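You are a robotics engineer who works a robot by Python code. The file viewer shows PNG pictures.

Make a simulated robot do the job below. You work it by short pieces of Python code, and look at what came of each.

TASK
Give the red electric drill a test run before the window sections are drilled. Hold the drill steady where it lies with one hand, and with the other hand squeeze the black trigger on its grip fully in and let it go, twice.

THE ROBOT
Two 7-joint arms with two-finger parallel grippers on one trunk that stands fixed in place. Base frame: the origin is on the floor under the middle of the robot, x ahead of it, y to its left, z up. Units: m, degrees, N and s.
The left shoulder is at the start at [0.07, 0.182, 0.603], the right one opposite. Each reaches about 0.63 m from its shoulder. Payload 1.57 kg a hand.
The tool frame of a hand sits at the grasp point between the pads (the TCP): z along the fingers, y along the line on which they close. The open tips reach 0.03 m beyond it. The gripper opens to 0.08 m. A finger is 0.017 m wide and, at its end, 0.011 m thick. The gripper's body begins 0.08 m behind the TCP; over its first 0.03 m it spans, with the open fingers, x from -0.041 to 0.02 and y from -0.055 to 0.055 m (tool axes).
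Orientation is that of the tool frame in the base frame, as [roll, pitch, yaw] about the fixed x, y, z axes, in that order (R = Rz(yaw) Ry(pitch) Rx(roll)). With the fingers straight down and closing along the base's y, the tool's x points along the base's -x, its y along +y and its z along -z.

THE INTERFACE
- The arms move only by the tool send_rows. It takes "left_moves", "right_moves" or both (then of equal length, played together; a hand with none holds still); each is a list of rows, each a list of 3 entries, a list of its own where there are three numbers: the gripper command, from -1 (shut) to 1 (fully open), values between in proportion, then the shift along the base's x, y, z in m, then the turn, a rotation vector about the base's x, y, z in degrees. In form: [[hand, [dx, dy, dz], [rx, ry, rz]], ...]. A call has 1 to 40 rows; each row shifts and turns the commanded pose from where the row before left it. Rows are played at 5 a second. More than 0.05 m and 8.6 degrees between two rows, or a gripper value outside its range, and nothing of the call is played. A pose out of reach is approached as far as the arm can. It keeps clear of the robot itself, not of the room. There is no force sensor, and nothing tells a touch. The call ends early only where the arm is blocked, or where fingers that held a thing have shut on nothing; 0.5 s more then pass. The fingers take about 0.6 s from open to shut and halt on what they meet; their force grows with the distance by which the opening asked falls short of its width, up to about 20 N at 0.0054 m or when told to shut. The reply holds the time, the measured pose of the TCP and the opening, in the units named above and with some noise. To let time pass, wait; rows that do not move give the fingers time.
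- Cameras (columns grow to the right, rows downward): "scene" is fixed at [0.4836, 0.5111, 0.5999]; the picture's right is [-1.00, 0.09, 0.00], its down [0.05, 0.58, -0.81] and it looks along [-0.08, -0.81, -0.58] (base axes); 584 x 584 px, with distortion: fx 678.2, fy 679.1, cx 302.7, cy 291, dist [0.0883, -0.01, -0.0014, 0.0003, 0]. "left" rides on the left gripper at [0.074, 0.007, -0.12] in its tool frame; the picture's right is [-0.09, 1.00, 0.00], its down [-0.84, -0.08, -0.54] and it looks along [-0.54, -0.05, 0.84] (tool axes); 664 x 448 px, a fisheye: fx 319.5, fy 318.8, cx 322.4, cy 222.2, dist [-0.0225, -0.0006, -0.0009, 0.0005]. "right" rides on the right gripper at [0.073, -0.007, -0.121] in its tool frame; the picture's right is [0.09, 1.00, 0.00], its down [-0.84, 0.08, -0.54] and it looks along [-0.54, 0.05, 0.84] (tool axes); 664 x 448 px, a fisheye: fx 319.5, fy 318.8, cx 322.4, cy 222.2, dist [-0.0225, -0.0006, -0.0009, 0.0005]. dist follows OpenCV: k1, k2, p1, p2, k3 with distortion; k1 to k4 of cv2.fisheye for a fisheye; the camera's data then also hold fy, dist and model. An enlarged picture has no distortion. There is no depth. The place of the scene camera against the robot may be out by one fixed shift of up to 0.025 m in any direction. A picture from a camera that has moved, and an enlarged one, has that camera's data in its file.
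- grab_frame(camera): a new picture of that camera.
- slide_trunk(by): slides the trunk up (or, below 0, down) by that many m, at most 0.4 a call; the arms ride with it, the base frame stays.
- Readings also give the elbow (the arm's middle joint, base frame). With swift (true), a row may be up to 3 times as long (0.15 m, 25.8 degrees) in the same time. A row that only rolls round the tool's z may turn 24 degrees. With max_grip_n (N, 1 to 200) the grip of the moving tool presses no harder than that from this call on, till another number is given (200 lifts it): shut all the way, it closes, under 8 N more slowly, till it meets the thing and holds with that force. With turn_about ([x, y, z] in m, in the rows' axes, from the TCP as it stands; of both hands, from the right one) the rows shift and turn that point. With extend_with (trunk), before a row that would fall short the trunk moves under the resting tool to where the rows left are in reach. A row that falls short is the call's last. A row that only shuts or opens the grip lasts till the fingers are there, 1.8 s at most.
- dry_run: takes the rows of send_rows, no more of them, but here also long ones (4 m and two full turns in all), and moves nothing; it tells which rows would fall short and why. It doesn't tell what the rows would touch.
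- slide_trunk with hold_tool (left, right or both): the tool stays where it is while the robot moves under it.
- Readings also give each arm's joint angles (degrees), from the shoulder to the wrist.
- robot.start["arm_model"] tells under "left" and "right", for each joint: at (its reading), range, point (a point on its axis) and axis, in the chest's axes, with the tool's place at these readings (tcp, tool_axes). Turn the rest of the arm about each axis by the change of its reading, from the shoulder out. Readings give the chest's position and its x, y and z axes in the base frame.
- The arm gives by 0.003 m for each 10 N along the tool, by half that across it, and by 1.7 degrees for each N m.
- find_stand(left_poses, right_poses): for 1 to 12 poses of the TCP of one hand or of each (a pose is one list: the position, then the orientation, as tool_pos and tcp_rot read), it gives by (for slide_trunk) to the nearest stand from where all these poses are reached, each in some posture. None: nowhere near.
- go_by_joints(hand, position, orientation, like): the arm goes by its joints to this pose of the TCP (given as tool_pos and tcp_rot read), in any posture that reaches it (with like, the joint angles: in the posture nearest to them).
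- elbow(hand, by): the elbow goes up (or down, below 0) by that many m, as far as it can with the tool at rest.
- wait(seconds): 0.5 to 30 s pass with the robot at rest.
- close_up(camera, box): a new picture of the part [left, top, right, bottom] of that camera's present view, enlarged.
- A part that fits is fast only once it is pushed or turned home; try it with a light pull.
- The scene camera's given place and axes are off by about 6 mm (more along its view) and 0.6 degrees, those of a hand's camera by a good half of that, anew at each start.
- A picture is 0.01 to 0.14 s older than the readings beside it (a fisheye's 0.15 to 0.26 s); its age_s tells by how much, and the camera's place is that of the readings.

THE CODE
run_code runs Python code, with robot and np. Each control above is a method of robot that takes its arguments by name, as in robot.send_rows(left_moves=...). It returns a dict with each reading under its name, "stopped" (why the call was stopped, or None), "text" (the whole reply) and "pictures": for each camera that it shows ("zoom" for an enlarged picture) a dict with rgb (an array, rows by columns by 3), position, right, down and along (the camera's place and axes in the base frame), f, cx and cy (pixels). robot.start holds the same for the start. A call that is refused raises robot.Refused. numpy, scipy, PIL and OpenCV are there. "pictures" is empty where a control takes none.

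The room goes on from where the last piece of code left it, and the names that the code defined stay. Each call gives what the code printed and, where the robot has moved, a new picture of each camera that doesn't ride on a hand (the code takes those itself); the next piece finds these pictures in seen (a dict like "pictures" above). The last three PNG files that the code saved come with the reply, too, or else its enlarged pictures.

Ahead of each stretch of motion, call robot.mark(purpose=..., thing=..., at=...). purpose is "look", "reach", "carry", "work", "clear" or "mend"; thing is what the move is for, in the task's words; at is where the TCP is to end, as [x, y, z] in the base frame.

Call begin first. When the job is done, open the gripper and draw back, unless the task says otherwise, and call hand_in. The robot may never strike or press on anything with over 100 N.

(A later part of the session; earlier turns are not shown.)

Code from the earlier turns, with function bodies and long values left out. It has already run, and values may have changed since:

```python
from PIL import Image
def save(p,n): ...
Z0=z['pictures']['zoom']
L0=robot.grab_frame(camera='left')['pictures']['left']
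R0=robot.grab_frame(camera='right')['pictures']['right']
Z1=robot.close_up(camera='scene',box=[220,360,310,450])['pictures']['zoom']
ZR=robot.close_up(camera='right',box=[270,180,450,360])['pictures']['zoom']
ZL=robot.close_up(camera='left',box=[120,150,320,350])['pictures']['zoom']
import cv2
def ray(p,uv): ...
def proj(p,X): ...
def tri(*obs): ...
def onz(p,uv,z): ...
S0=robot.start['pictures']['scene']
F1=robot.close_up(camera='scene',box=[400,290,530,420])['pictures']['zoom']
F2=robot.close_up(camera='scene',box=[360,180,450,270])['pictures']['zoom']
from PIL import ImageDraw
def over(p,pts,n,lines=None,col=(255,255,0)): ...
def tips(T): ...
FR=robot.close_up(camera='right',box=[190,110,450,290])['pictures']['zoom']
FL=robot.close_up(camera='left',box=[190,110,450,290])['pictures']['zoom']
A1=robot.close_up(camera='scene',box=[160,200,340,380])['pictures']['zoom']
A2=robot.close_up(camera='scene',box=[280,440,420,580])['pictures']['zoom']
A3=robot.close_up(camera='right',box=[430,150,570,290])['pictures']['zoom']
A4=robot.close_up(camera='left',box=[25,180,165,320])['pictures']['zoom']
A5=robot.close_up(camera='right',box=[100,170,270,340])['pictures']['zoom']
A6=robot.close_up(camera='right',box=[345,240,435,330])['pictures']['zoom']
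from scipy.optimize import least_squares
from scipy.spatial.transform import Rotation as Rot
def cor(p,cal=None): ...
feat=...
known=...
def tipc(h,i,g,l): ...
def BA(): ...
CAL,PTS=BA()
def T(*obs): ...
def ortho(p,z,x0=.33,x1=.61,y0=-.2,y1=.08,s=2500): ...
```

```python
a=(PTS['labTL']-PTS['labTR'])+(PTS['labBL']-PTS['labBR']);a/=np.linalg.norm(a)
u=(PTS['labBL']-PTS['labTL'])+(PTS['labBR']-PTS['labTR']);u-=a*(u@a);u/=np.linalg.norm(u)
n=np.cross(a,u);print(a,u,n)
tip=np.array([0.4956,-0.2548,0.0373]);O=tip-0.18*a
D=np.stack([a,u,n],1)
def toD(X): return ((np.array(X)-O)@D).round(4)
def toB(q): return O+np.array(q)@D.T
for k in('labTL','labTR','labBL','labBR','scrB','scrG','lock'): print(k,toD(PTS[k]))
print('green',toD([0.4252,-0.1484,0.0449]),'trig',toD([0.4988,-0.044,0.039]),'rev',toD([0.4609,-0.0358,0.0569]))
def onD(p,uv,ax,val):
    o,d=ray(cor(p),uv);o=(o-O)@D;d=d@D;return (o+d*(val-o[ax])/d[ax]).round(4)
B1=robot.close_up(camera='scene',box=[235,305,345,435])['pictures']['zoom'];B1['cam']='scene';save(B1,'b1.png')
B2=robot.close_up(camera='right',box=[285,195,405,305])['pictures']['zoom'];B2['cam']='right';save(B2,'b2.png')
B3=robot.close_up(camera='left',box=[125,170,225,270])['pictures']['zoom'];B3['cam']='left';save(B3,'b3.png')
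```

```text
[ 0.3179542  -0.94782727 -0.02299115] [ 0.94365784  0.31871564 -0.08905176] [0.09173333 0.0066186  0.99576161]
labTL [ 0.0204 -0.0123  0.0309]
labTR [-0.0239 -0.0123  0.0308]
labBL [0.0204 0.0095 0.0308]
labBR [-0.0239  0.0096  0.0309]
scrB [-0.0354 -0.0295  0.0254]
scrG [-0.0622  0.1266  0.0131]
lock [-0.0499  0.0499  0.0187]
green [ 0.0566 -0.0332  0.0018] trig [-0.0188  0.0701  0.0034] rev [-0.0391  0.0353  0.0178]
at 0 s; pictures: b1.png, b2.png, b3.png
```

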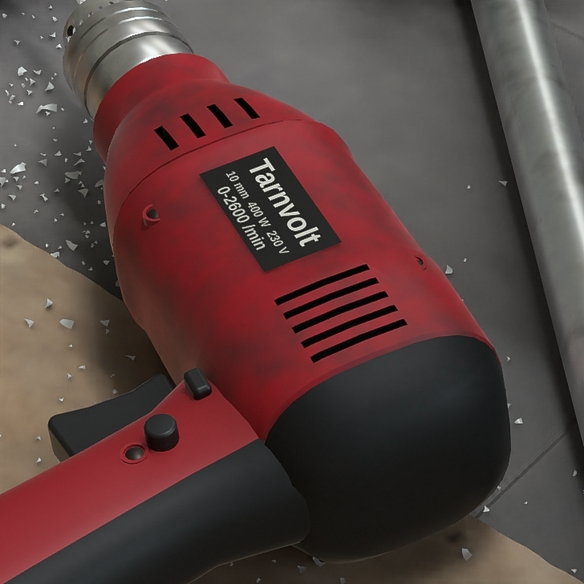

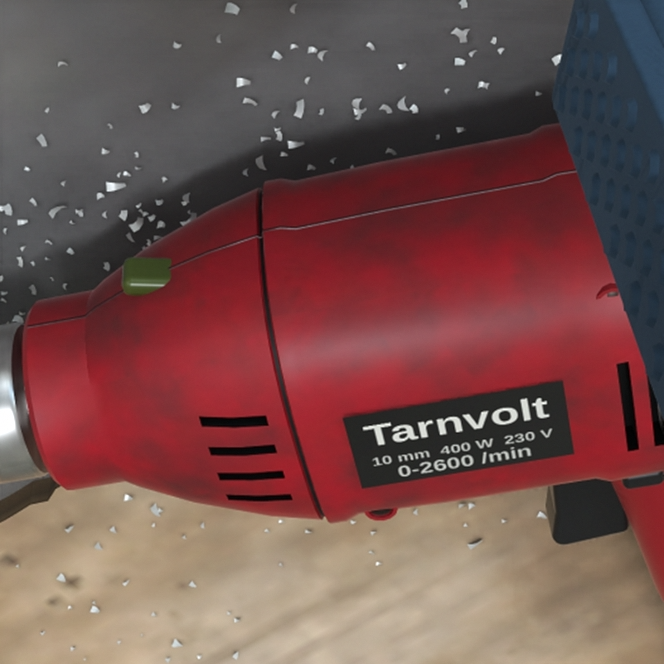

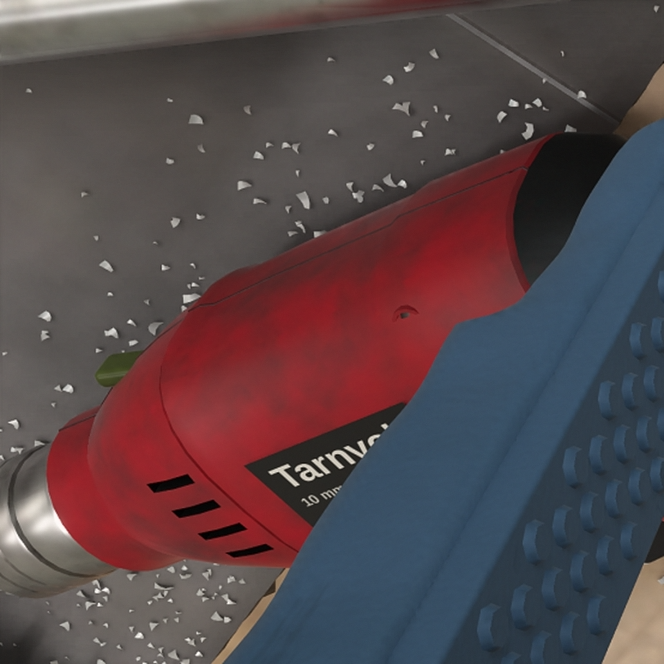

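```python
X,e=T((B2,(261,233)),(B3,(184,313)));print(toD(X),e)
X2,e=T((B2,(380,513)),(B1,(151,213)));print('screw low',toD(X2),e)
sa=toD(X)[0]
for p,l in((B2,[(260,190),(261,233),(266,300),(278,365),(292,425),(308,480),(324,517)]),(B3,[(184,313),(163,360),(163,405),(190,455),(240,508),(295,549)]),(B1,[(113,235),(120,203),(145,177),(185,152),(240,130),(290,119),(315,121)])):
    print([onD(p,uv,0,sa)[1:].tolist() for uv in l])
def tang(p,uv):
    o,d=ray(cor(p),uv);o=(o-O)@D;d=d@D;m=np.array([-d[2],d[1]]);m/=np.linalg.norm(m)
    h=o[1:]@m;t=-(o[1:]@d[1:])/(d[1:]@d[1:])
    return 'normal angle %.1f h %.4f at a %.3f'%(np.degrees(np.arctan2(m[1],m[0])),h,o[0]+t*d[0])
for p,uv in((B2,(400,157)),(B2,(450,501)),(B2,(270,180)),(B2,(335,521)),(B1,(400,223)),(B1,(148,335)),(B1,(325,125)),(B1,(122,290)),(B3,(330,232))): print(p['cam'],tang(p,uv))
print('parting',[onD(B2,uv,2,0).tolist() for uv in((270,230),(300,228),(400,207),(540,181),(570,172))])
print('trigger top',[onD(Z1,uv,2,.006).tolist() for uv in((108,246),(137,299),(160,232),(200,218),(235,203),(264,184),(283,205))])
print('trigger top R',[onD(A6,uv,2,.006).tolist() for uv in((292,341),(377,323),(288,300),(286,270))])
print('grip back (L, n=0)',[onD(ZL,uv,2,-.003).tolist() for uv in((452,235),(475,268),(520,303),(560,338),(590,360))])
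print('grip back (S)',[onD(Z0,uv,2,-.008).tolist() for uv in((345,364),(305,373),(250,408),(180,455),(125,488))])
print('grip front (L)',[onD(ZL,uv,2,.005).tolist() for uv in((425,340),(470,374),(510,405))])
print('grip front (S)',[onD(Z1,uv,2,.009).tolist() for uv in((285,207),(230,250),(140,302),(30,360))])
print('grip front (R)',[onD(A6,uv,2,.0).tolist() for uv in((385,330),(420,405),(450,470))])
print('red/black',[onD(Z1,uv,2,.016).tolist() for uv in((405,278),(200,392),(0,508))],[onD(ZL,uv,2,.016).tolist() for uv in((428,287),(500,347),(578,411))])
```

```text
[ 0.0308 -0.0385  0.0007] [array([ 0., -0.,  0.]), array([-0.,  0., -0.])]
screw low [0.0186 0.0249 0.0249] [array([ 0.0001, -0.0001,  0.0001]), array([-0.0001,  0.0001, -0.0001])]
[[-0.0383, -0.0138], [-0.039, 0.0013], [-0.0361, 0.0188], [-0.0255, 0.0266], [-0.012, 0.0304], [0.0049, 0.0303], [0.0248, 0.0236]]
[[-0.0386, 0.0009], [-0.036, 0.0151], [-0.0302, 0.0243], [-0.019, 0.0295], [-0.0029, 0.0311], [0.0136, 0.0294]]
[[0.0334, 0.0114], [0.0299, 0.0214], [0.0218, 0.0272], [0.0096, 0.0308], [-0.0067, 0.0317], [-0.0213, 0.0294], [-0.0284, 0.0256]]
right normal angle 37.8 h -0.0403 at a 0.001
right normal angle 49.3 h 0.0347 at a 0.003
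right normal angle 37.7 h -0.0404 at a 0.030
right normal angle 49.4 h 0.0353 at a 0.028
scene normal angle -21.8 h -0.0384 at a -0.007
scene normal angle -14.7 h 0.0349 at a 0.010
scene normal angle -21.7 h -0.0374 at a 0.041
scene normal angle -14.7 h 0.0348 at a 0.031
left normal angle 20.7 h -0.0396 at a -0.003
parting [[0.029, -0.0383, 0.0], [0.0229, -0.0374, 0.0], [0.0018, -0.0383, 0.0], [-0.0268, -0.0386, 0.0], [-0.0329, -0.0396, 0.0]]
trigger top [[-0.021, 0.0706, 0.006], [-0.0359, 0.0705, 0.006], [-0.0223, 0.0611, 0.006], [-0.0226, 0.0535, 0.006], [-0.0222, 0.0466, 0.006], [-0.0202, 0.0402, 0.006], [-0.0269, 0.0392, 0.006]]
trigger top R [[-0.0189, 0.0667, 0.006], [-0.035, 0.0651, 0.006], [-0.0193, 0.0548, 0.006], [-0.0198, 0.0464, 0.006]]
grip back (L, n=0) [[-0.0789, 0.0256, -0.003], [-0.0779, 0.047, -0.003], [-0.0859, 0.0754, -0.003], [-0.0921, 0.105, -0.003], [-0.0986, 0.1257, -0.003]]
grip back (S) [[-0.0793, 0.0295, -0.008], [-0.0757, 0.0464, -0.008], [-0.0824, 0.0739, -0.008], [-0.0918, 0.108, -0.008], [-0.097, 0.1331, -0.008]]
grip front (L) [[-0.0353, 0.0718, 0.005], [-0.0422, 0.1021, 0.005], [-0.0485, 0.1317, 0.005]]
grip front (S) [[-0.0306, 0.0398, 0.009], [-0.0357, 0.0524, 0.009], [-0.0398, 0.0708, 0.009], [-0.0434, 0.0925, 0.009]]
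grip front (R) [[-0.037, 0.0749, 0.0], [-0.042, 0.0995, 0.0], [-0.0467, 0.1222, 0.0]]
red/black [[-0.0639, 0.0297, 0.016], [-0.0713, 0.0704, 0.016], [-0.0793, 0.1088, 0.016]] [[-0.0643, 0.0353, 0.016], [-0.0738, 0.0821, 0.016], [-0.086, 0.1395, 0.016]]
at 0 s; pictures: none, as the robot has not moved
```

```python
AM=robot.start['arm_model']
def fk(h,q,zc,all=False):
    m=AM[h];R=np.eye(3);t=np.zeros(3);pts=[]
    for i in range(7):
        ax=np.array(m['axis'][i]);ax=ax/np.linalg.norm(ax);p=np.array(m['point'][i])
        pts.append(R@p+t)
        Ri=Rot.from_rotvec(ax*np.radians(q[i]-m['at'][i])).as_matrix()
        t=R@(p-Ri@p)+t;R=R@Ri
    c=np.array([0.0007,-0.0009,zc])
    P=R@np.array(m['tcp'])+t+c;Rt=R@np.array(m['tool_axes']).T
    return (P,Rt,np.array(pts)+c) if all else (P,Rt)
def ik(h,P,Rt,zc,q0,w=1e-4):
    lo,hi=np.array(AM[h]['range']).T
    def r(q):
        p,R=fk(h,q,zc);return np.r_[(p-P)*10,Rot.from_matrix(R@Rt.T).as_rotvec(),w*(q-q0)]
    s=least_squares(r,np.clip(q0,lo+1.1,hi-1.1),bounds=(lo+1,hi-1));e=r(s.x)
    return s.x.round(1),round(np.linalg.norm(e[:3])/10,4),round(np.degrees(np.linalg.norm(e[3:6])),1)
def rv(ax,deg): return Rot.from_rotvec(np.array(ax)/np.linalg.norm(ax)*np.radians(deg)).as_matrix()
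def eul(R): return Rot.from_matrix(R).as_euler('xyz',degrees=True).round(2)
# orientations in the drill frame: phi = lean toward the robot (-u), psi = lean along the axis
def Rleft(phi,psi):
    R=np.stack([-u,-a,-n],1)
    R=rv(a,phi)@R
    return rv(-R[:,0],-psi)@R
def Rright(phi,psi,opt=1):
    R=np.stack([-a,u,-n],1) if opt==1 else np.stack([a,-u,-n],1)
    return rv(a,phi)@rv(u,psi)@R
print(np.linalg.det(Rleft(0,0)),np.linalg.det(Rright(0,0)),-Rleft(20,10)[:,2]@D,-Rright(10,25)[:,2]@D)
qL0=np.array(robot.start['left_joint angles']);qR0=np.array(robot.start['right_joint angles'])
for phi,psi in((15,8),(20,8),(20,12),(23,10),(23,14)):
    R=Rleft(phi,psi);P=toB([-.056,.057,0])-.015*R[:,2];W=P-.21*R[:,2]
    print('L',phi,psi,P.round(3),np.linalg.norm(W-[.07,.182,.365]).round(3),ik('left',P,R,.365,qL0))
    try: print('   ',robot.find_stand(left_poses=[list(P)+list(eul(R))])['text'])
    except Exception as e: print(e)
for opt in(1,2):
  for phi,psi in((5,15),(10,15),(10,25),(15,25),(15,35),(20,35)):
    R=Rright(phi,psi,opt);P=toB([.014,-.002,0])-.014*R[:,2];W=P-.21*R[:,2]
    print('R',opt,phi,psi,P.round(3),np.linalg.norm(W-[.07,-.182,.365]).round(3),ik('right',P,R,.365,qR0))
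    try: print('   ',robot.find_stand(right_poses=[list(P)+list(eul(R))])['text'])
    except Exception as e: print(e)
```

```text
1.0 1.0000000000000002 [-0.17364818 -0.33682409  0.92541658] [ 0.42261826 -0.1573787   0.89253894]
L 15 8 [ 0.471 -0.012  0.052] 0.417 (array([ 58.1, -22. , -18.2,  30.1,   1.9, -79.1,  46. ]), np.float64(0.0), np.float64(0.0))
    by: None
L 20 8 [ 0.47  -0.012  0.052] 0.406 (array([ 49.1, -22. , -19.6,  44.6,  -5. , -82.3,  46.6]), np.float64(0.0), np.float64(0.0))
    by: None
L 20 12 [ 0.47  -0.011  0.052] 0.396 (array([ 44.3, -20.5, -17.4,  53. ,  -4.3, -82.8,  43. ]), np.float64(0.0), np.float64(0.0))
    by: None
L 23 10 [ 0.469 -0.012  0.052] 0.394 (array([ 42.8, -21.2, -20. ,  54.2,  -7.8, -82.6,  45.2]), np.float64(0.0), np.float64(0.0))
    by: None
L 23 14 [ 0.469 -0.011  0.052] 0.385 (array([ 39. , -19.6, -18.5,  60.8,  -5.7, -82.2,  41.9]), np.float64(0.0), np.float64(0.0))
    by: -0.2
R 1 5 15 [ 0.442 -0.102  0.055] 0.407 (array([ 55.4,   4.6, -22.8,  43. ,  37.5, -97.1,  85.1]), np.float64(0.0), np.float64(0.0))
    by: None
R 1 10 15 [ 0.441 -0.102  0.055] 0.39 (array([ 47.8,   7. , -20.1,  57.4,  36.8, -98.2,  86.9]), np.float64(0.0), np.float64(0.0))
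    by: None
R 1 10 25 [ 0.442 -0.104  0.054] 0.406 (array([ 52. ,   9. , -17.7,  44.2,  46.2, -94.9,  78.1]), np.float64(0.0), np.float64(0.0))
    by: None
R 1 15 25 [ 0.441 -0.105  0.054] 0.391 (array([ 45. ,  11.1, -15.4,  56.5,  46.7, -94.6,  79.2]), np.float64(0.0), np.float64(0.0))
    by: None
R 1 15 35 [ 0.442 -0.107  0.052] 0.413 (array([ 52.3,  11.5, -13.6,  35.7,  55. , -91.7,  66.4]), np.float64(0.0), np.float64(0.0))
    by: None
R 1 20 35 [ 0.441 -0.107  0.052] 0.402 (array([ 45. ,  13.5, -11.4,  48.2,  56.5, -91.3,  67.4]), np.float64(0.0), np.float64(0.0))
    by: None
R 2 5 15 [ 0.442 -0.102  0.055] 0.407 (array([ 58.8,  10.1, -40.4,  43. ,  54.9, -92.1, -90. ]), np.float64(0.0), np.float64(0.0))
    by: None
R 2 10 15 [ 0.441 -0.102  0.055] 0.39 (array([ 53.3,  16.1, -41.5,  57.4,  57.1, -89.9, -85.4]), np.float64(0.0), np.float64(0.0))
    by: None
R 2 10 25 [ 0.442 -0.104  0.054] 0.406 (array([ 54.5,  14.2, -33.1,  44.2,  61.1, -89.8, -98.2]), np.float64(0.0), np.float64(0.0))
    by: None
R 2 15 25 [ 0.441 -0.105  0.054] 0.391 (array([ 48.7,  19. , -33.3,  56.6,  63.4, -87. , -95.4]), np.float64(0.0), np.float64(0.0))
    by: None
R 2 15 35 [ 0.442 -0.107  0.052] 0.413 (array([  53.4,   14.7,  -24.5,   35.7,   65.6,  -88.6, -111.9]), np.float64(0.0), np.float64(0.0))
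    by: None
R 2 20 35 [ 0.441 -0.107  0.052] 0.402 (array([  46.6,   18.5,  -24.2,   48.2,   68.6,  -86.3, -110. ]), np.float64(0.0), np.float64(0.0))
    by: None
at 0 s; pictures: scene
```

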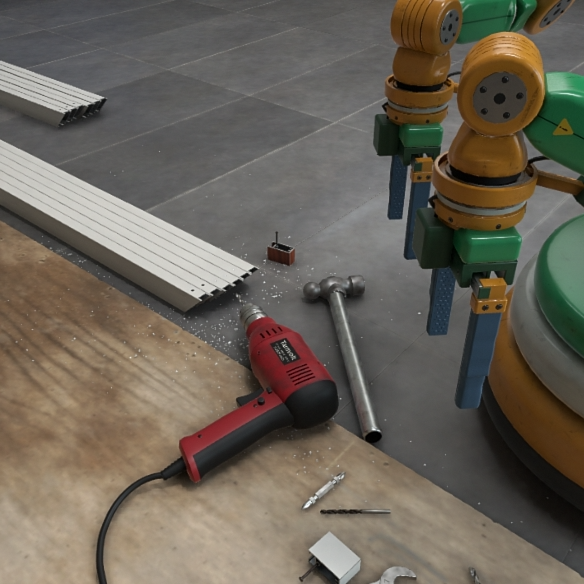

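```python
def cur(h,st): return np.array(st[h+'_tool_pos']),Rot.from_euler('xyz',st[h+'_tcp_rot'],degrees=True).as_matrix()
def row(g,P0,R0_,P1,R1): return [g,list(map(float,P1-P0)),list(map(float,Rot.from_matrix(R1@R0_.T).as_rotvec(degrees=True)))]
st=robot.start
RL=Rleft(20,12);PL=toB([-.056,.057,0])-.015*RL[:,2]
RR=Rright(15,25,1);PR=toB([.014,-.002,0])-.014*RR[:,2]
for dz in(0,.24,.22):
    print(dz,robot.dry_run(left_moves=[row(1,*cur('left',st),PL+[0,0,dz],RL)],right_moves=[row(1,*cur('right',st),PR+[0,0,dz],RR)])['text'])
for z in np.arange(0,.13,.02):
    print(z,robot.find_stand(right_poses=[list(PR+[0,0,z])+list(eul(RR))])['text'])
```

```text
0 left hand would fall short: row 1 (row 1: the arm is stretched; short by 0.114 m and 10.0 degrees; the last pose is in reach with the trunk moved by -0.2 m; with extend_with the robot looks for a place from which the rows are in reach)
right hand would fall short: row 1 (row 1: the arm is stretched; short by 0.102 m and 34.0 degrees; the last pose is in reach with the trunk moved by -0.2 m; with extend_with the robot looks for a place from which the rows are in reach)
0.24 every row is in reach
0.22 every row is in reach
0.0 by: None
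0.02 by: -0.2
0.04 by: -0.2
0.06 by: -0.2
0.08 by: -0.2
0.1 by: -0.2
0.12 by: -0.2
at 0 s; pictures: scene
```

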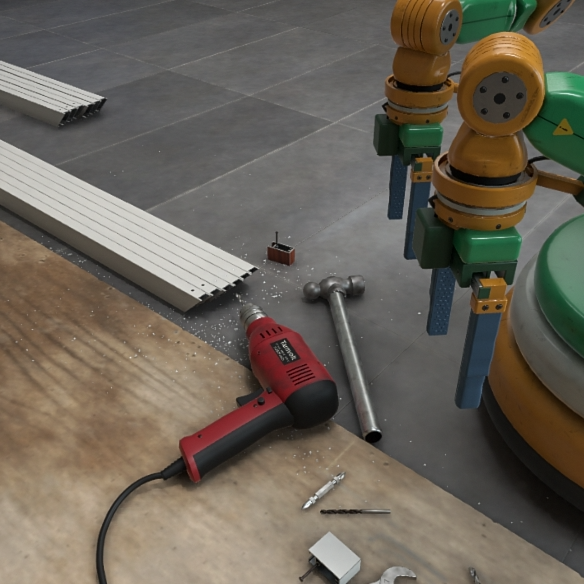

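```python
RL=Rleft(20,11);PL=toB([-.056,.058,0])-.019*RL[:,2]
RR=Rright(13,24,1);PR=toB([.018,-.002,0])-.015*RR[:,2]
print(PL,eul(RL),PR,eul(RR))
up=np.array([0,0,.23])
print('collision test:',robot.dry_run(left_moves=[row(1,*cur('left',st),PL+up,RL)],right_moves=[row(1,*cur('right',st),PR+up-.05*a,RR)])['text'])
for s in(.01,.02,.03):
    print(s,robot.dry_run(left_moves=[row(1,*cur('left',st),PL+up,RL)],right_moves=[row(1,*cur('right',st),PR+up-s*a,RR)])['text'])
for d in(.12,.14,.16,.18):
    HL=PL-d*RL[:,2];HR=PR-.06*RR[:,2]+(d-.06)*np.array([-.3,-.2,.93])
    l=[row(1,*cur('left',st),HL,RL),row(1,HL,RL,HL+up,RL),row(1,HL,RL,PL,RL)]
    r=[row(1,*cur('right',st),HR,RR),row(1,HR,RR,HR+up,RR),row(1,HR,RR,PR,RR)]
    print(d,HL.round(3),HR.round(3),robot.dry_run(left_moves=l,right_moves=r)['text'])
    for zc in(.6035,.3735): print('   ',ik('left',HL,RL,zc,qL0),ik('right',HR,RR,zc,qR0))
def boxl(P,R,x,y,z):
    c=lambda i,j,k:P+R@np.array([x[i],y[j],z[k]])
    return [[c(0,0,k),c(1,0,k),c(1,1,k),c(0,1,k),c(0,0,k)] for k in(0,1)]+[[c(i,j,0),c(i,j,1)] for i in(0,1) for j in(0,1)]
def hand(P,R,w=.08,body=True):
    L=boxl(P,R,(-.0085,.0085),(w/2,w/2+.011),(-.08,.03))+boxl(P,R,(-.0085,.0085),(-w/2,-w/2-.011),(-.08,.03))
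    if body: L+=boxl(P,R,(-.041,.02),(-.055,.055),(-.11,-.08))+boxl(P,R,(.055,.095),(-.02,.02),(-.15,-.11))
    return L
over(cor(S0),None,'plan.png',hand(PL,RL)+hand(PR,RR))
over(cor(Z0),None,'plan2.png',hand(PL,RL,body=False)+hand(PR,RR,body=False))
```

```text
[ 0.46973041 -0.01110812  0.05566417] [-170.36   14.89 -161.81] [ 0.44245991 -0.10856624  0.05463229] [171.29 -25.07 112.08]
collision test: every row is in reach
0.01 every row is in reach
0.02 every row is in reach
0.03 every row is in reach
0.12 [ 0.435 -0.002  0.17 ] [ 0.425 -0.147  0.164] right hand would fall short: row 1 (row 1: the arm is stretched; short by 0.022 m and 10.0 degrees; another posture of the arm reaches the last pose; with extend_with the robot looks for a place from which the rows are in reach)
    (array([ 37.6, -19.1, -20.2,  30.1,  -6.7, -54.5,  47.2]), np.float64(0.0), np.float64(0.0)) (array([ 48.3,   8.5, -15.3,  12.3,  47.7, -62.4,  51.3]), np.float64(0.0047), np.float64(4.8))
    (array([  51.6,  -11.2,  -32.1,   82.3,   14.7, -114. ,   56.8]), np.float64(0.0), np.float64(0.0)) (array([  52.7,   21.9,  -16.1,   72.8,   59.5, -114. ,   92.4]), np.float64(0.0), np.float64(0.0))
0.14 [0.429 0.    0.189] [ 0.419 -0.151  0.183] right hand would fall short: row 1 (row 1: the arm is stretched; short by 0.005 m and 2.0 degrees; another posture of the arm reaches the last pose; with extend_with the robot looks for a place from which the rows are in reach)
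    (array([ 30.4, -17.7, -20.3,  48. ,  -7.9, -65.4,  45. ]), np.float64(0.0), np.float64(0.0)) (array([ 50.5,  10. , -17.3,  12.5,  50. , -68.5,  51.5]), np.float64(0.0012), np.float64(1.3))
    (array([  59.7,   -3.4,  -42.5,   84.9,   32. , -114. ,   68.8]), np.float64(0.0), np.float64(0.0)) (array([  55.2,   26.4,  -20.5,   75.9,   67.1, -114. ,   97.1]), np.float64(0.0), np.float64(0.0))
0.16 [0.423 0.002 0.208] [ 0.413 -0.155  0.201] every row is in reach
    (array([ 26.7, -17.1, -20.8,  59.5,  -8.4, -73.2,  43.7]), np.float64(0.0), np.float64(0.0)) (array([ 41.5,  14.7, -16.7,  35.9,  49.4, -79.4,  61.5]), np.float64(0.0), np.float64(0.0))
    (array([  66.2,    0.5,  -47.9,   86.9,   42.4, -114. ,   75.6]), np.float64(0.0), np.float64(0.0)) (array([  58.1,   30.4,  -24.2,   78.4,   73.7, -114. ,  100.9]), np.float64(0.0), np.float64(0.0))
0.18 [0.417 0.003 0.227] [ 0.407 -0.159  0.22 ] every row is in reach
    (array([ 24.3, -16.9, -21.4,  68.5,  -8.8, -79.9,  42.8]), np.float64(0.0), np.float64(0.0)) (array([ 36.6,  17.4, -14.7,  50. ,  49.2, -86.2,  67.3]), np.float64(0.0), np.float64(0.0))
    (array([  72. ,    3. ,  -51.4,   88.3,   50.7, -114. ,   80.6]), np.float64(0.0), np.float64(0.0)) (array([  61.5,   33.9,  -27.5,   80.2,   79.7, -114. ,  104.2]), np.float64(0.0), np.float64(0.0))
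at 0 s; pictures: scene, plan.png, plan2.png
```

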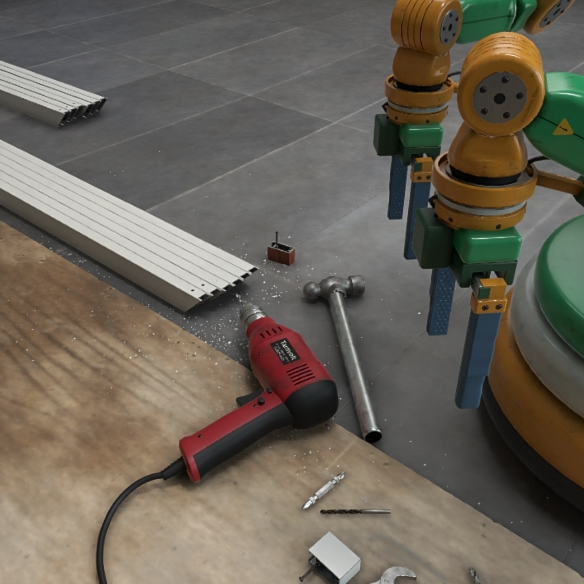

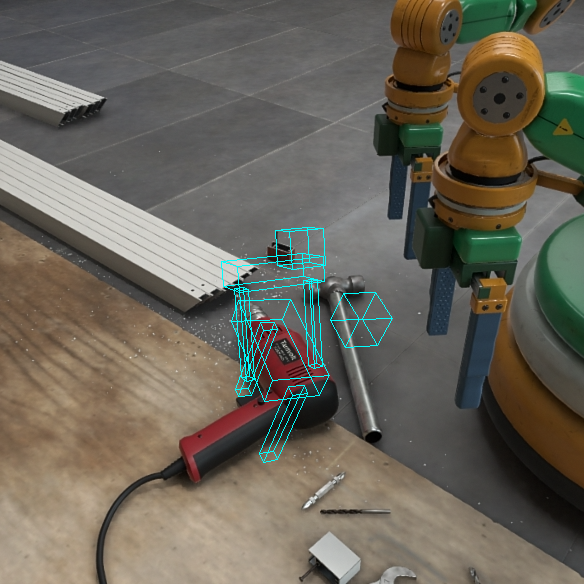

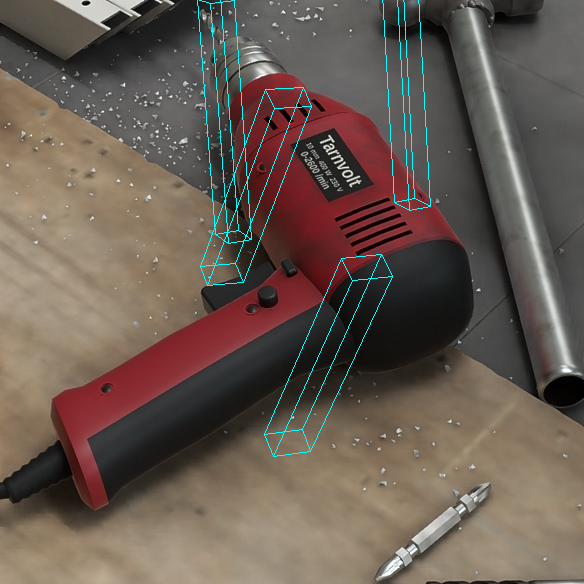

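```python
def path(g,P0,R0_,P1,R1,N,g1=None):
    t=np.linspace(0,1,N+1);s=t*t*(3-2*t);w=Rot.from_matrix(R1@R0_.T).as_rotvec(degrees=True)
    return [[float(g if g1 is None else g+(g1-g)*s[i+1]),list(map(float,(P1-P0)*ds)),list(map(float,w*ds))] for i,ds in enumerate(np.diff(s))]
ride=np.array([0,0,.135])
HL=PL-.07*RL[:,2];HR=PR-.065*RR[:,2]
l=path(1,*cur('left',st),HL+ride,RL,14);r=path(1,*cur('right',st),HR+ride,RR,14)
d=robot.dry_run(left_moves=l,right_moves=r)['text'];print(d)
if d.startswith('every'):
    robot.mark(purpose='reach',thing='red electric drill',at=list(map(float,PR)))
    st=robot.send_rows(left_moves=l,right_moves=r);print(st['text'])
    print(HL+ride,HR+ride)
```

```text
every row is in reach
clock: 3.9
left_tool_pos: [0.4499, -0.006, 0.2577]
left_tcp_rot: [-170.6, 15.2, -161.8]
left_width: 0.0799
left_joint angles: [39.0, -13.2, -32.1, 58.5, 4.5, -81.3, 51.6]
left_elbow: [0.2144, 0.1214, 0.4534]
right_tool_pos: [0.4446, -0.1378, 0.2463]
right_tcp_rot: [171.4, -25.1, 111.9]
right_width: 0.0801
right_joint angles: [49.6, 10.9, -13.3, 34.8, 43.7, -85.6, 65.8]
right_elbow: [0.2471, -0.2199, 0.4806]
left joints allow a turn about the tool's z of: [250.0, -20.0]
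right joints allow a turn about the tool's z of: [110.0, -240.0]
trunk travel left (down, up): [-0.241, 0.699]
chest position: [0.0017, -0.0008, 0.6026]
chest axes: [[1.0, 0.0, -0.0032], [0.0, 1.0, 0.0009], [0.0032, -0.0009, 1.0]]
[ 0.44922942 -0.00551128  0.25736038] [ 0.44356841 -0.13749915  0.24782728]
at 4 s; pictures: scene
```

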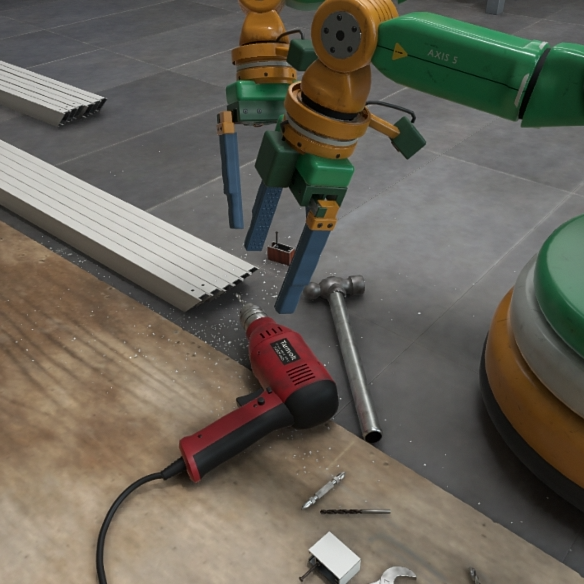

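```python
def shot(c,box=None):
    p=robot.close_up(camera=c,box=box)['pictures']['zoom'] if box else robot.grab_frame(camera=c)['pictures'][c]
    p['cam']=c;return p
L1=shot('left');R1=shot('right')
keys=['labTL','labTR','labBL','labBR','scrB','scrG','lock']
kp=[PTS[k] for k in keys]
over(cor(L1),kp,'l1.png');over(cor(R1),kp,'r1.png')
S1=shot('scene',[200,0,440,240]);over(cor(S1),None,'s1.png',hand(*cur('left',st))+hand(*cur('right',st)))
```

```text
at 4 s; pictures: l1.png, r1.png, s1.png
```

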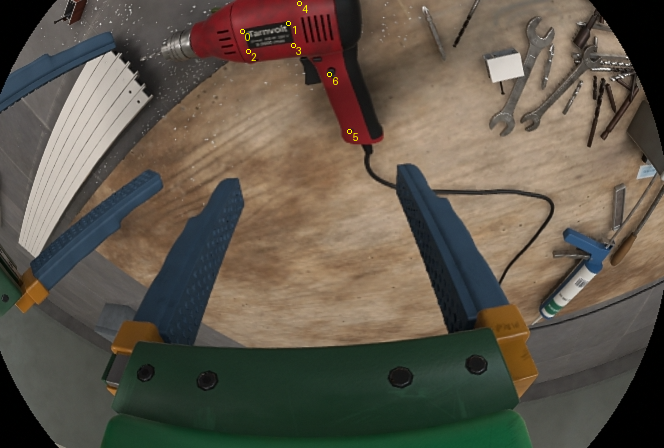

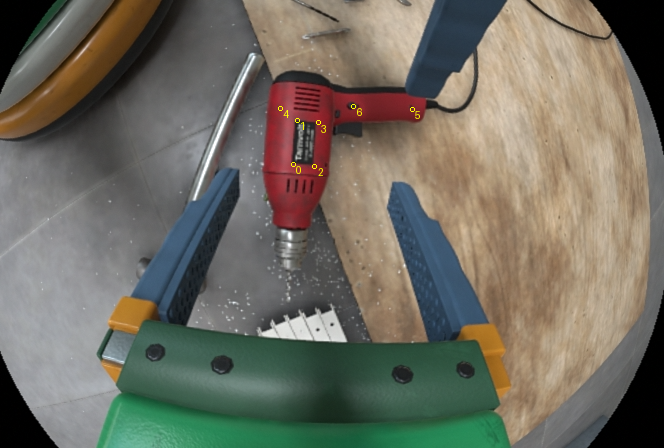

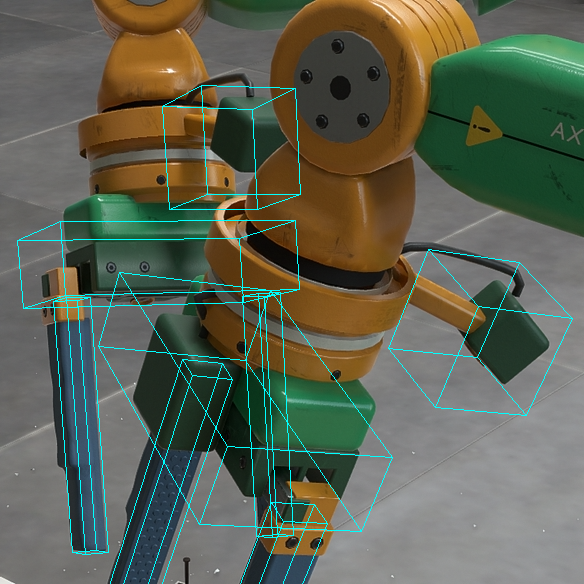

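```python
R1z=shot('right',[260,60,400,200]);L1z=shot('left',[235,0,385,150])
over(cor(R1z),kp,'r1z.png');over(cor(L1z),kp,'l1z.png')
st=robot.slide_trunk(by=-.085,hold_tool='both');print(st['text'])
if st['stopped'] is None and st['right_tool_pos'][2]>.24:
    st=robot.slide_trunk(by=-.133);print(st['text'])
print(HL,HR)
```

```text
clock: 5.9
left_tool_pos: [0.4499, -0.0073, 0.2596]
left_tcp_rot: [-170.6, 15.2, -161.8]
left_width: 0.0799
left_joint angles: [45.2, -14.1, -29.5, 72.9, 6.2, -101.3, 51.4]
left_elbow: [0.231, 0.1186, 0.3824]
right_tool_pos: [0.442, -0.1365, 0.2477]
right_tcp_rot: [171.3, -25.1, 111.9]
right_width: 0.0801
right_joint angles: [49.4, 14.3, -11.3, 60.0, 46.3, -105.4, 80.3]
right_elbow: [0.245, -0.2319, 0.3966]
trunk travel left (down, up): [-0.156, 0.784]
chest position: [0.001, -0.0005, 0.5175]
chest axes: [[1.0, 0.0, -0.0031], [0.0, 1.0, 0.0009], [0.0031, -0.0009, 1.0]]
clock: 8.1
left_tool_pos: [0.4498, -0.0059, 0.1257]
left_tcp_rot: [-170.6, 15.2, -161.8]
left_width: 0.0799
left_joint angles: [45.4, -14.3, -29.4, 72.4, 6.1, -101.2, 51.4]
left_elbow: [0.2324, 0.1181, 0.2545]
right_tool_pos: [0.4423, -0.1373, 0.1148]
right_tcp_rot: [171.4, -25.1, 111.9]
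right_width: 0.0801
right_joint angles: [49.5, 14.4, -11.4, 59.8, 46.3, -105.4, 80.3]
right_elbow: [0.2468, -0.2311, 0.2636]
trunk travel left (down, up): [-0.023, 0.917]
chest position: [0.0001, -0.0007, 0.3853]
chest axes: [[1.0, 0.0, -0.0032], [0.0, 1.0, 0.001], [0.0032, -0.001, 1.0]]
[ 0.44922942 -0.00551128  0.12236038] [ 0.44356841 -0.13749915  0.11282728]
at 8 s; pictures: scene, r1z.png, l1z.png
```

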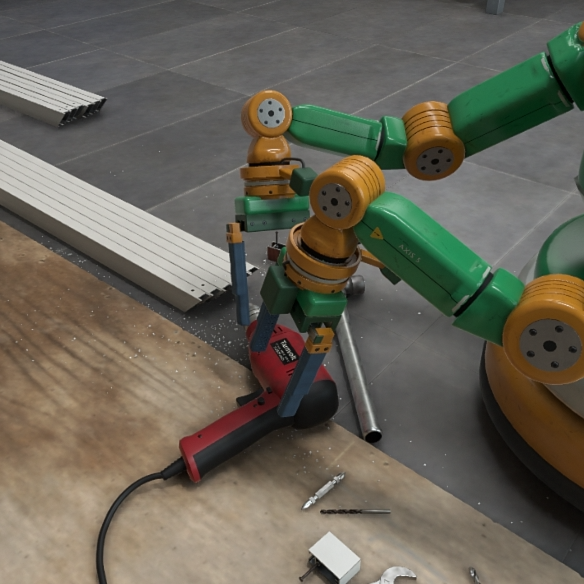

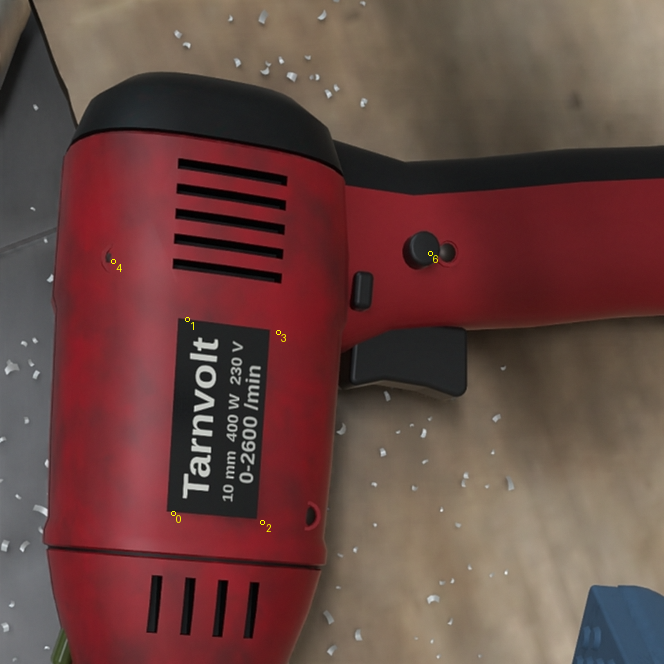

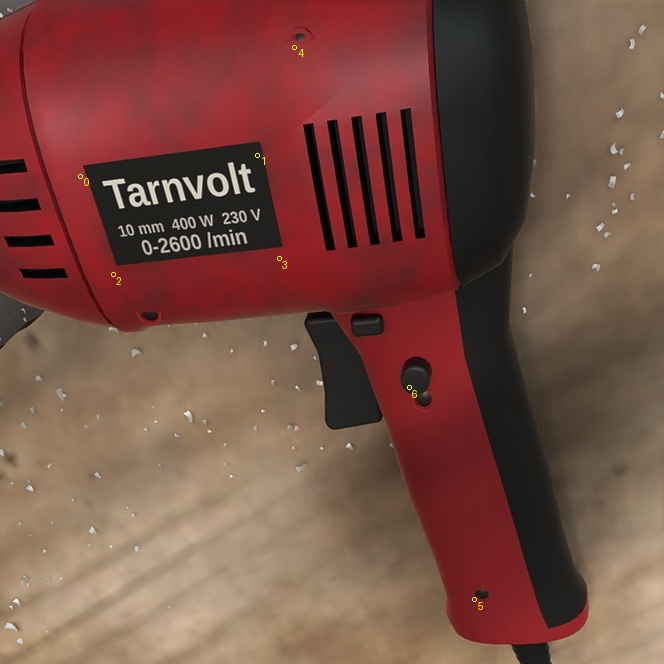

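```python
L2=shot('left');R2=shot('right')
R2z=shot('right',[200,20,450,270]);L2z=shot('left',[150,0,450,300])
over(cor(R2z),kp,'r2z.png');over(cor(L2z),kp,'l2z.png')
print(proj(cor(R2z),np.array(kp)).round(1),proj(cor(L2z),np.array(kp)).round(1))
im=Image.new('RGB',(664,896));im.paste(Image.fromarray(L2['rgb']),(0,0));im.paste(Image.fromarray(R2['rgb']),(0,448));im.save('both.png')
```

```text
[[308.  406.2]
 [322.1 233.6]
 [383.7 414.3]
 [400.3 247.3]
 [256.6 181.3]
 [719.7 198.8]
 [520.5 188.7]] [[100.3 272.9]
 [231.2 263.5]
 [138.2 334.2]
 [257.7 329.2]
 [251.8 186.9]
 [417.8 505.8]
 [364.6 398.1]]
at 8 s; pictures: r2z.png, l2z.png, both.png
```

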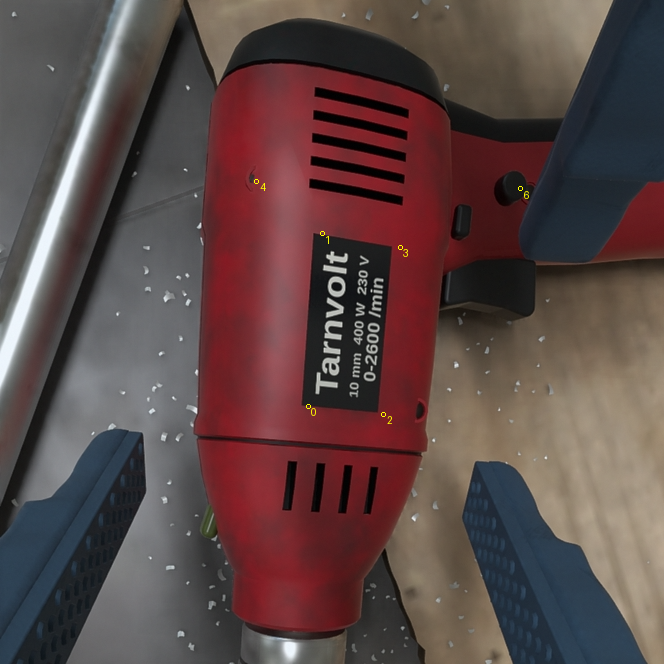

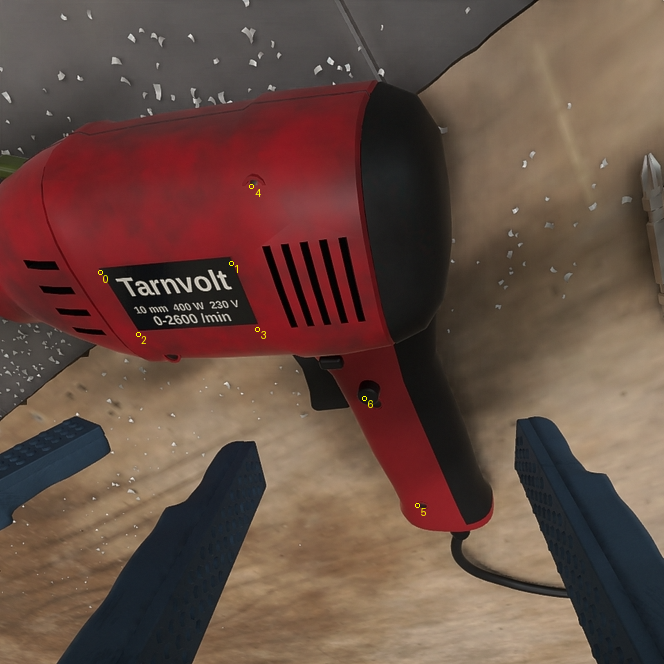

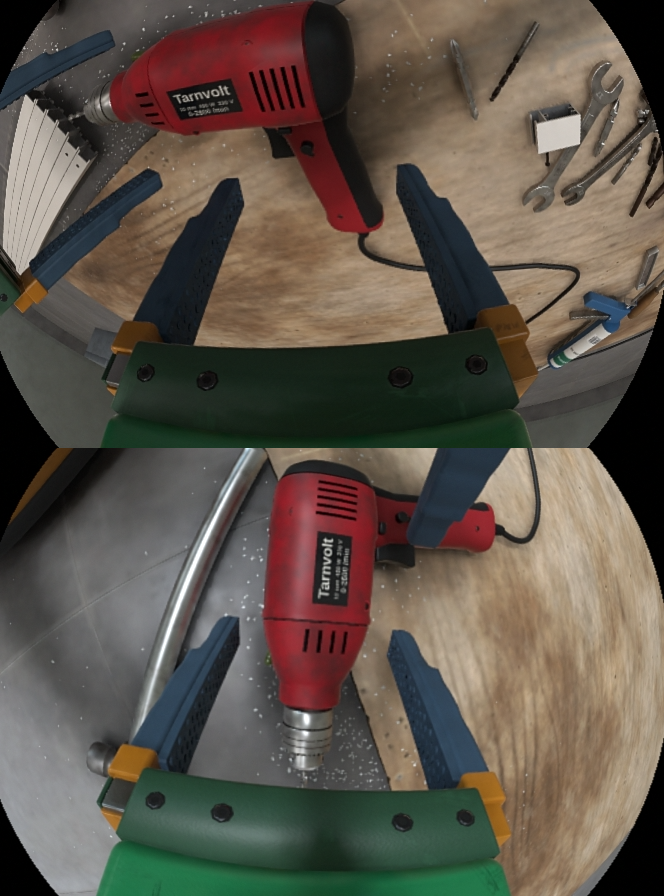

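```python
feat['labTL']+=[(R1z,(167,511)),(L1z,(84,165)),(R2z,(302,408)),(L2z,(103,268))]
feat['labTR']+=[(R1z,(178,318)),(L1z,(260,142)),(R2z,(314,233)),(L2z,(230,257))]
feat['labBL']+=[(R1z,(257,519)),(L1z,(117,265)),(R2z,(378,412)),(L2z,(141,331))]
feat['labBR']+=[(R1z,(269,330)),(L1z,(282,246)),(R2z,(391,246)),(L2z,(257,324))]
feat['scrB']+=[(L1z,(299,37)),(L2z,(252,182))]
feat['scrG']+=[(L1z,(482,594)),(L2z,(422,506))]
feat['lock']+=[(R1z,(424,248)),(L1z,(414,378)),(R2z,(513,186)),(L2z,(368,396))]
feat['trig']=[(Z1,(107,246)),(A6,(290,341)),(R1z,(466,390)),(L1z,(328,428)),(R2z,(532,314)),(L2z,(314,410))]
feat['trigI']=[(Z1,(265,184)),(R1z,(354,384)),(R2z,(447,304)),(L1z,(306,319))]
feat['tip']=[(A1,(247,303)),(A5,(531,358)),(A4,(473,342))]
CAL,PTS=BA()
a=(PTS['labTL']-PTS['labTR'])+(PTS['labBL']-PTS['labBR']);a/=np.linalg.norm(a)
u=(PTS['labBL']-PTS['labTL'])+(PTS['labBR']-PTS['labTR']);u-=a*(u@a);u/=np.linalg.norm(u)
n=np.cross(a,u);print(a,u,n)
D=np.stack([a,u,n],1)
O=np.mean([PTS[k] for k in keys[:4]],0)-D@np.array([-.00175,-.0014,.0308])
for k in keys+['trig','trigI','tip']: print(k,toD(PTS[k]))
for p,uv in((R2z,(199,400)),(R2z,(429,410)),(R2z,(196,432)),(R2z,(427,446)),(R2z,(202,300)),(R2z,(438,320)),(R1z,(48,500)),(R1z,(326,520)),(B2,(330,173)),(B2,(360,516)),(B1,(370,183)),(B1,(148,335))): print(p['cam'],tang(p,uv))
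```

```text
labTL [ 0.4352 -0.1065  0.0714] [[0.7, 1.2], [-0.6, -0.9], [0.5, -0.3], [-0.2, 0.2], [-0.2, 1.1], [0.5, -2.2], [-3.8, 0.1]]
labTR [ 0.4207 -0.0652  0.073 ] [[1.1, -0.5], [-1.0, -0.6], [0.5, 0.0], [0.3, -0.1], [0.7, -0.3], [-0.2, 0.0]]
labBL [ 0.4556 -0.0993  0.0698] [[-0.0, 0.9], [0.8, -0.7], [-0.9, -0.5], [0.2, 1.0], [0.6, 0.6], [-2.6, -0.1]]
labBR [ 0.4409 -0.0582  0.0711] [[-0.1, -1.7], [-0.1, -2.5], [-0.3, -0.1], [0.1, 0.3], [1.5, 0.0], [0.1, -0.2]]
scrB [ 0.4013 -0.0594  0.0692] [[-2.2, -0.9], [0.1, -0.2], [0.4, 0.4], [-0.0, -0.4], [0.4, -0.3]]
scrG [0.5373 0.0156 0.0444] [[-2.1, -0.7], [-0.2, -0.0], [2.3, -1.3], [-1.3, 0.7], [-1.1, -0.5]]
lock [ 0.4696 -0.0205  0.0561] [[0.8, 0.2], [-0.4, -0.2], [-0.6, 1.4], [1.2, 1.0], [2.7, -0.2], [-0.7, -0.5]]
bit1 [0.3842 0.051  0.011 ] [[0.5, 0.5], [-0.8, -0.8], [-0.3, 2.7]]
bit2 [0.4348 0.0931 0.0107] [[-0.4, -0.5], [1.3, -0.2], [0.0, -0.8]]
dr1 [0.4165 0.097  0.0096] [[0.0, -0.1], [0.4, -1.6], [-0.3, 0.9]]
dr2 [0.3455 0.1025 0.0096] [[-0.7, -0.2], [0.1, -0.7], [0.3, -0.3]]
h1 [ 0.5416 -0.2748  0.0399] [[-0.0, -0.0], [0.0, -0.0], [0.0, -0.0]]
h2 [ 0.5555 -0.2625  0.0401] [[-0.2, -0.5], [0.2, 0.0], [0.2, -0.4]]
nail [ 0.4285 -0.395   0.0499] [[0.0, 0.5], [-0.3, 0.9], [0.1, -0.3]]
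rb [ 0.4103 -0.3725  0.0253] [[-0.3, 0.5], [-0.7, -0.1], [0.2, 0.1]]
tile [ 0.4583 -0.3715  0.    ] [[-0.0, -0.5], [0.5, 0.2], [-0.0, -0.4]]
knot [0.3378 0.0412 0.0079] [[0.4, 0.5], [-1.4, -0.6], [-0.0, 1.7]]
trig [ 0.4975 -0.0437  0.0387] [[-0.4, -0.0], [1.1, 0.4], [-3.1, 3.8], [0.9, -0.7], [2.0, -0.0], [-0.4, -0.7]]
trigI [ 0.4687 -0.0545  0.0409] [[0.7, 0.5], [-1.6, -0.1], [0.8, 0.2], [-0.7, 3.0]]
tip [ 0.4943 -0.2531  0.0371] [[0.5, 0.0], [-0.7, 1.3], [0.8, -1.2]]
right right 0 [-3.  -0.8]
right right 1 [-4.3  0.8]
right right 4 [-3.1  1.1]
right right 5 [-3.1  1.4]
left left 0 [ 1.4 -3.1]
left left 1 [ 1.2 -1.9]
left left 4 [1.6 1.4]
left left 5 [3.1 0.9]
left scene 0 [0.2 1.3]
left scene 1 [-0.4  1.2]
right scene 0 [-0.6  0.3]
right scene 1 [-0.6 -0.8]
left scene 5 [ 0.6 -0.2]
right scene 5 [-0.4 -2.7]
0.0012306636231706766 0.0020665902531049637 {'scene': (array([ 0.0091,  0.0167, -0.0089]), array([ 0.32,  0.11, -0.04])), 'left': (array([ 0.0013, -0.0026,  0.0046]), array([-0.64, -0.01, -0.29])), 'right': (array([ 0.0045, -0.0014, -0.0007]), array([ 0.06,  0.03, -0.31]))}
[ 0.33315524 -0.94230114 -0.03280461] [ 0.93867989  0.3347504  -0.08259678] [ 0.0888124  -0.00327548  0.99604299]
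labTL [ 0.0201 -0.0122  0.0307]
labTR [-0.0238 -0.0121  0.0309]
labBL [0.0202 0.0094 0.0309]
labBR [-0.0235  0.0093  0.0307]
scrB [-0.0355 -0.0282  0.0253]
scrG [-0.06    0.1267  0.0125]
lock [-0.049   0.0502  0.0182]
trig [-0.0173  0.0699  0.0035]
trigI [-0.0168  0.0391  0.0031]
tip [ 0.179  -0.003   0.0023]
right normal angle 4.1 h -0.0373 at a 0.020
right normal angle 23.2 h 0.0345 at a 0.017
right normal angle 4.0 h -0.0378 at a 0.029
right normal angle 23.3 h 0.0350 at a 0.028
right normal angle 4.0 h -0.0377 at a -0.010
right normal angle 23.2 h 0.0345 at a -0.010
right normal angle 4.1 h -0.0375 at a 0.019
right normal angle 16.0 h 0.0343 at a 0.019
right normal angle 37.6 h -0.0392 at a 0.016
right normal angle 49.1 h 0.0351 at a 0.023
scene normal angle -23.4 h -0.0383 at a 0.011
scene normal angle -16.2 h 0.0341 at a 0.012
at 8 s; pictures: none, as the robot has not moved
```

```python
RR=Rright(13,24,1);PR=toB([.017,-.002,0])-.015*RR[:,2]
RL=Rleft(20,11);PL=toB([-.055,.058,0])-.019*RL[:,2]
print(PR,eul(RR),PL,eul(RL))
P,R=cur('right',st)
print('target in tool frame',(PR-P)@R)
tt=[P+R@np.array([sx*.0083,sy*.0413,.031]) for sy in(-1,1) for sx in(1,-1)]
print(proj(cor(R2z),np.array(tt)).round(1))
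for p,uvs in((R2z,[(490,119),(520,120),(555,119)]),(R1z,[(405,162),(450,160),(500,156),(560,151)])):
    print('back',[onD(p,uv,2,.006).tolist() for uv in uvs])
for p,uvs in((L1z,[(509,325),(519,370),(535,420),(555,490)]),(L2z,[(438,355),(448,390),(460,420)])):
    print('back',[onD(p,uv,2,0).tolist() for uv in uvs])
print('trig face',[onD(L1z,uv,2,.004).tolist() for uv in[(305,322),(314,345),(321,370),(324,400),(326,425)]])
print('grip front',[onD(L1z,uv,2,.005).tolist() for uv in[(337,318),(358,350),(372,385),(383,418)]])
print('grip front R',[onD(R1z,uv,2,.004).tolist() for uv in[(357,342),(400,327),(435,327),(467,329)]])
over(cor(R2z),None,'r2z.png',hand(PR,RR,body=False)+hand(PL,RL,body=False))
over(cor(L1z),None,'l1z.png',hand(PR,RR,body=False)+hand(PL,RL,body=False))
```

```text
[ 0.44138872 -0.10689909  0.05342287] [170.84 -25.61 113.19] [ 0.46775834 -0.01092033  0.05557798] [-170.95   15.25 -161.04]
target in tool frame [-0.00018491  0.00025349  0.0684989 ]
[[140.1 429.3]
 [143.3 490.4]
 [478.7 460.6]
 [464.5 518.6]]
back [[-0.0711, 0.0456, 0.006], [-0.0727, 0.0556, 0.006], [-0.0751, 0.0676, 0.006]]
back [[-0.0721, 0.0474, 0.006], [-0.0743, 0.0595, 0.006], [-0.0772, 0.0731, 0.006], [-0.0808, 0.0897, 0.006]]
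back [[-0.0736, 0.0464, 0.0], [-0.0756, 0.0591, 0.0], [-0.0795, 0.0742, 0.0], [-0.0848, 0.0975, 0.0]]
back [[-0.0747, 0.0463, 0.0], [-0.0773, 0.0637, 0.0], [-0.0813, 0.0805, 0.0]]
trig face [[-0.017, 0.0387, 0.004], [-0.0182, 0.0451, 0.004], [-0.0187, 0.0523, 0.004], [-0.0177, 0.0612, 0.004], [-0.0167, 0.0689, 0.004]]
grip front [[-0.0266, 0.038, 0.005], [-0.031, 0.0471, 0.005], [-0.0333, 0.0574, 0.005], [-0.0349, 0.0675, 0.005]]
grip front R [[-0.0272, 0.0391, 0.004], [-0.0323, 0.0505, 0.004], [-0.0333, 0.0602, 0.004], [-0.0338, 0.0692, 0.004]]
at 8 s; pictures: r2z.png, l1z.png
```

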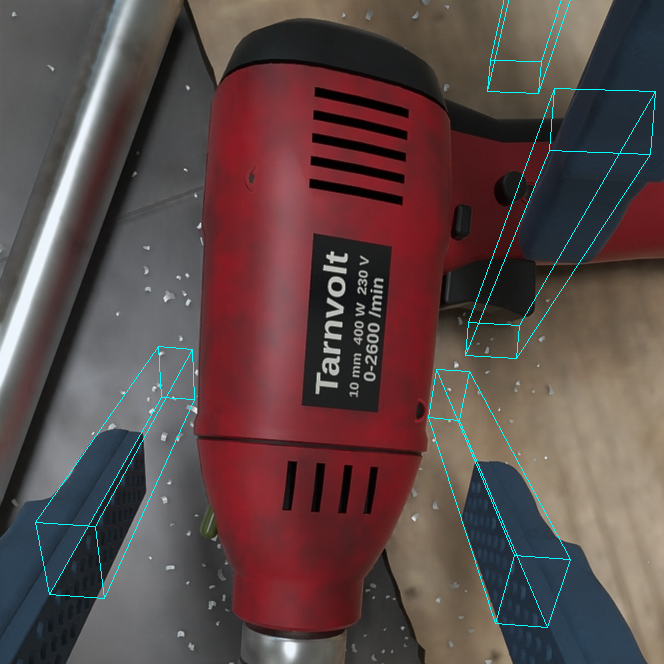

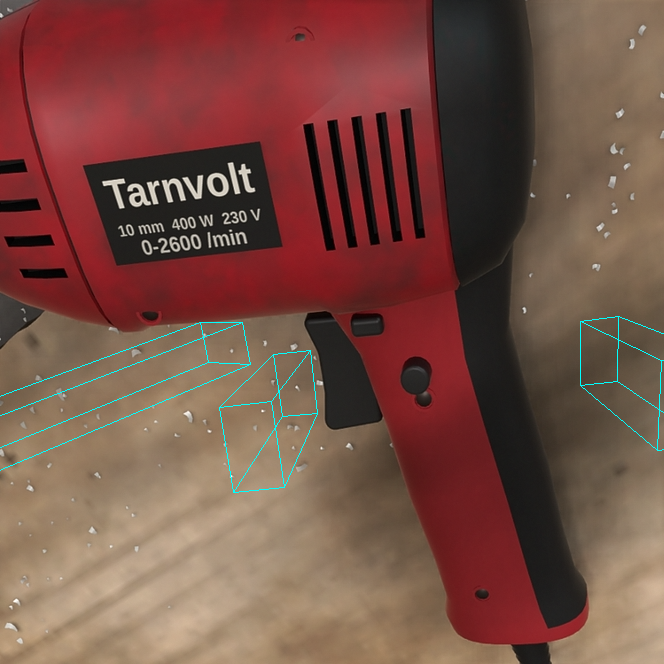

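```python
r=path(1,*cur('right',st),PR,RR,8)
d=robot.dry_run(right_moves=r)['text'];print(d)
if d.startswith('every'):
    robot.mark(purpose='reach',thing='red electric drill',at=list(map(float,PR)))
    st=robot.send_rows(right_moves=r);print(st['text'])
    P,R=cur('right',st);print('target in tool frame',(PR-P)@R)
    R3z=shot('right',[190,0,470,280]);over(cor(R3z),[PTS[k] for k in keys],'r3z.png')
    L3z=shot('left',[50,0,350,300]);over(cor(L3z),[PTS[k] for k in keys],'l3z.png')
```

```text
every row is in reach
clock: 10.0
left_tool_pos: [0.4486, -0.0062, 0.1251]
left_tcp_rot: [-170.7, 15.2, -161.8]
left_width: 0.0799
left_joint angles: [45.4, -14.2, -29.4, 72.3, 6.1, -101.1, 51.4]
left_elbow: [0.2329, 0.1176, 0.2502]
right_tool_pos: [0.4414, -0.1062, 0.0531]
right_tcp_rot: [171.1, -25.8, 113.3]
right_width: 0.0801
right_joint angles: [47.3, 8.8, -14.1, 46.7, 43.3, -91.6, 73.7]
right_elbow: [0.2427, -0.212, 0.2517]
right joints allow a turn about the tool's z of: [110.0, -250.0]
trunk travel left (down, up): [-0.023, 0.917]
chest position: [0.0001, -0.0006, 0.3853]
chest axes: [[1.0, 0.0, -0.0032], [0.0, 1.0, 0.0008], [0.0032, -0.0008, 1.0]]
target in tool frame [-0.00043354 -0.00019552 -0.00060574]
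at 10 s; pictures: scene, r3z.png, l3z.png
```

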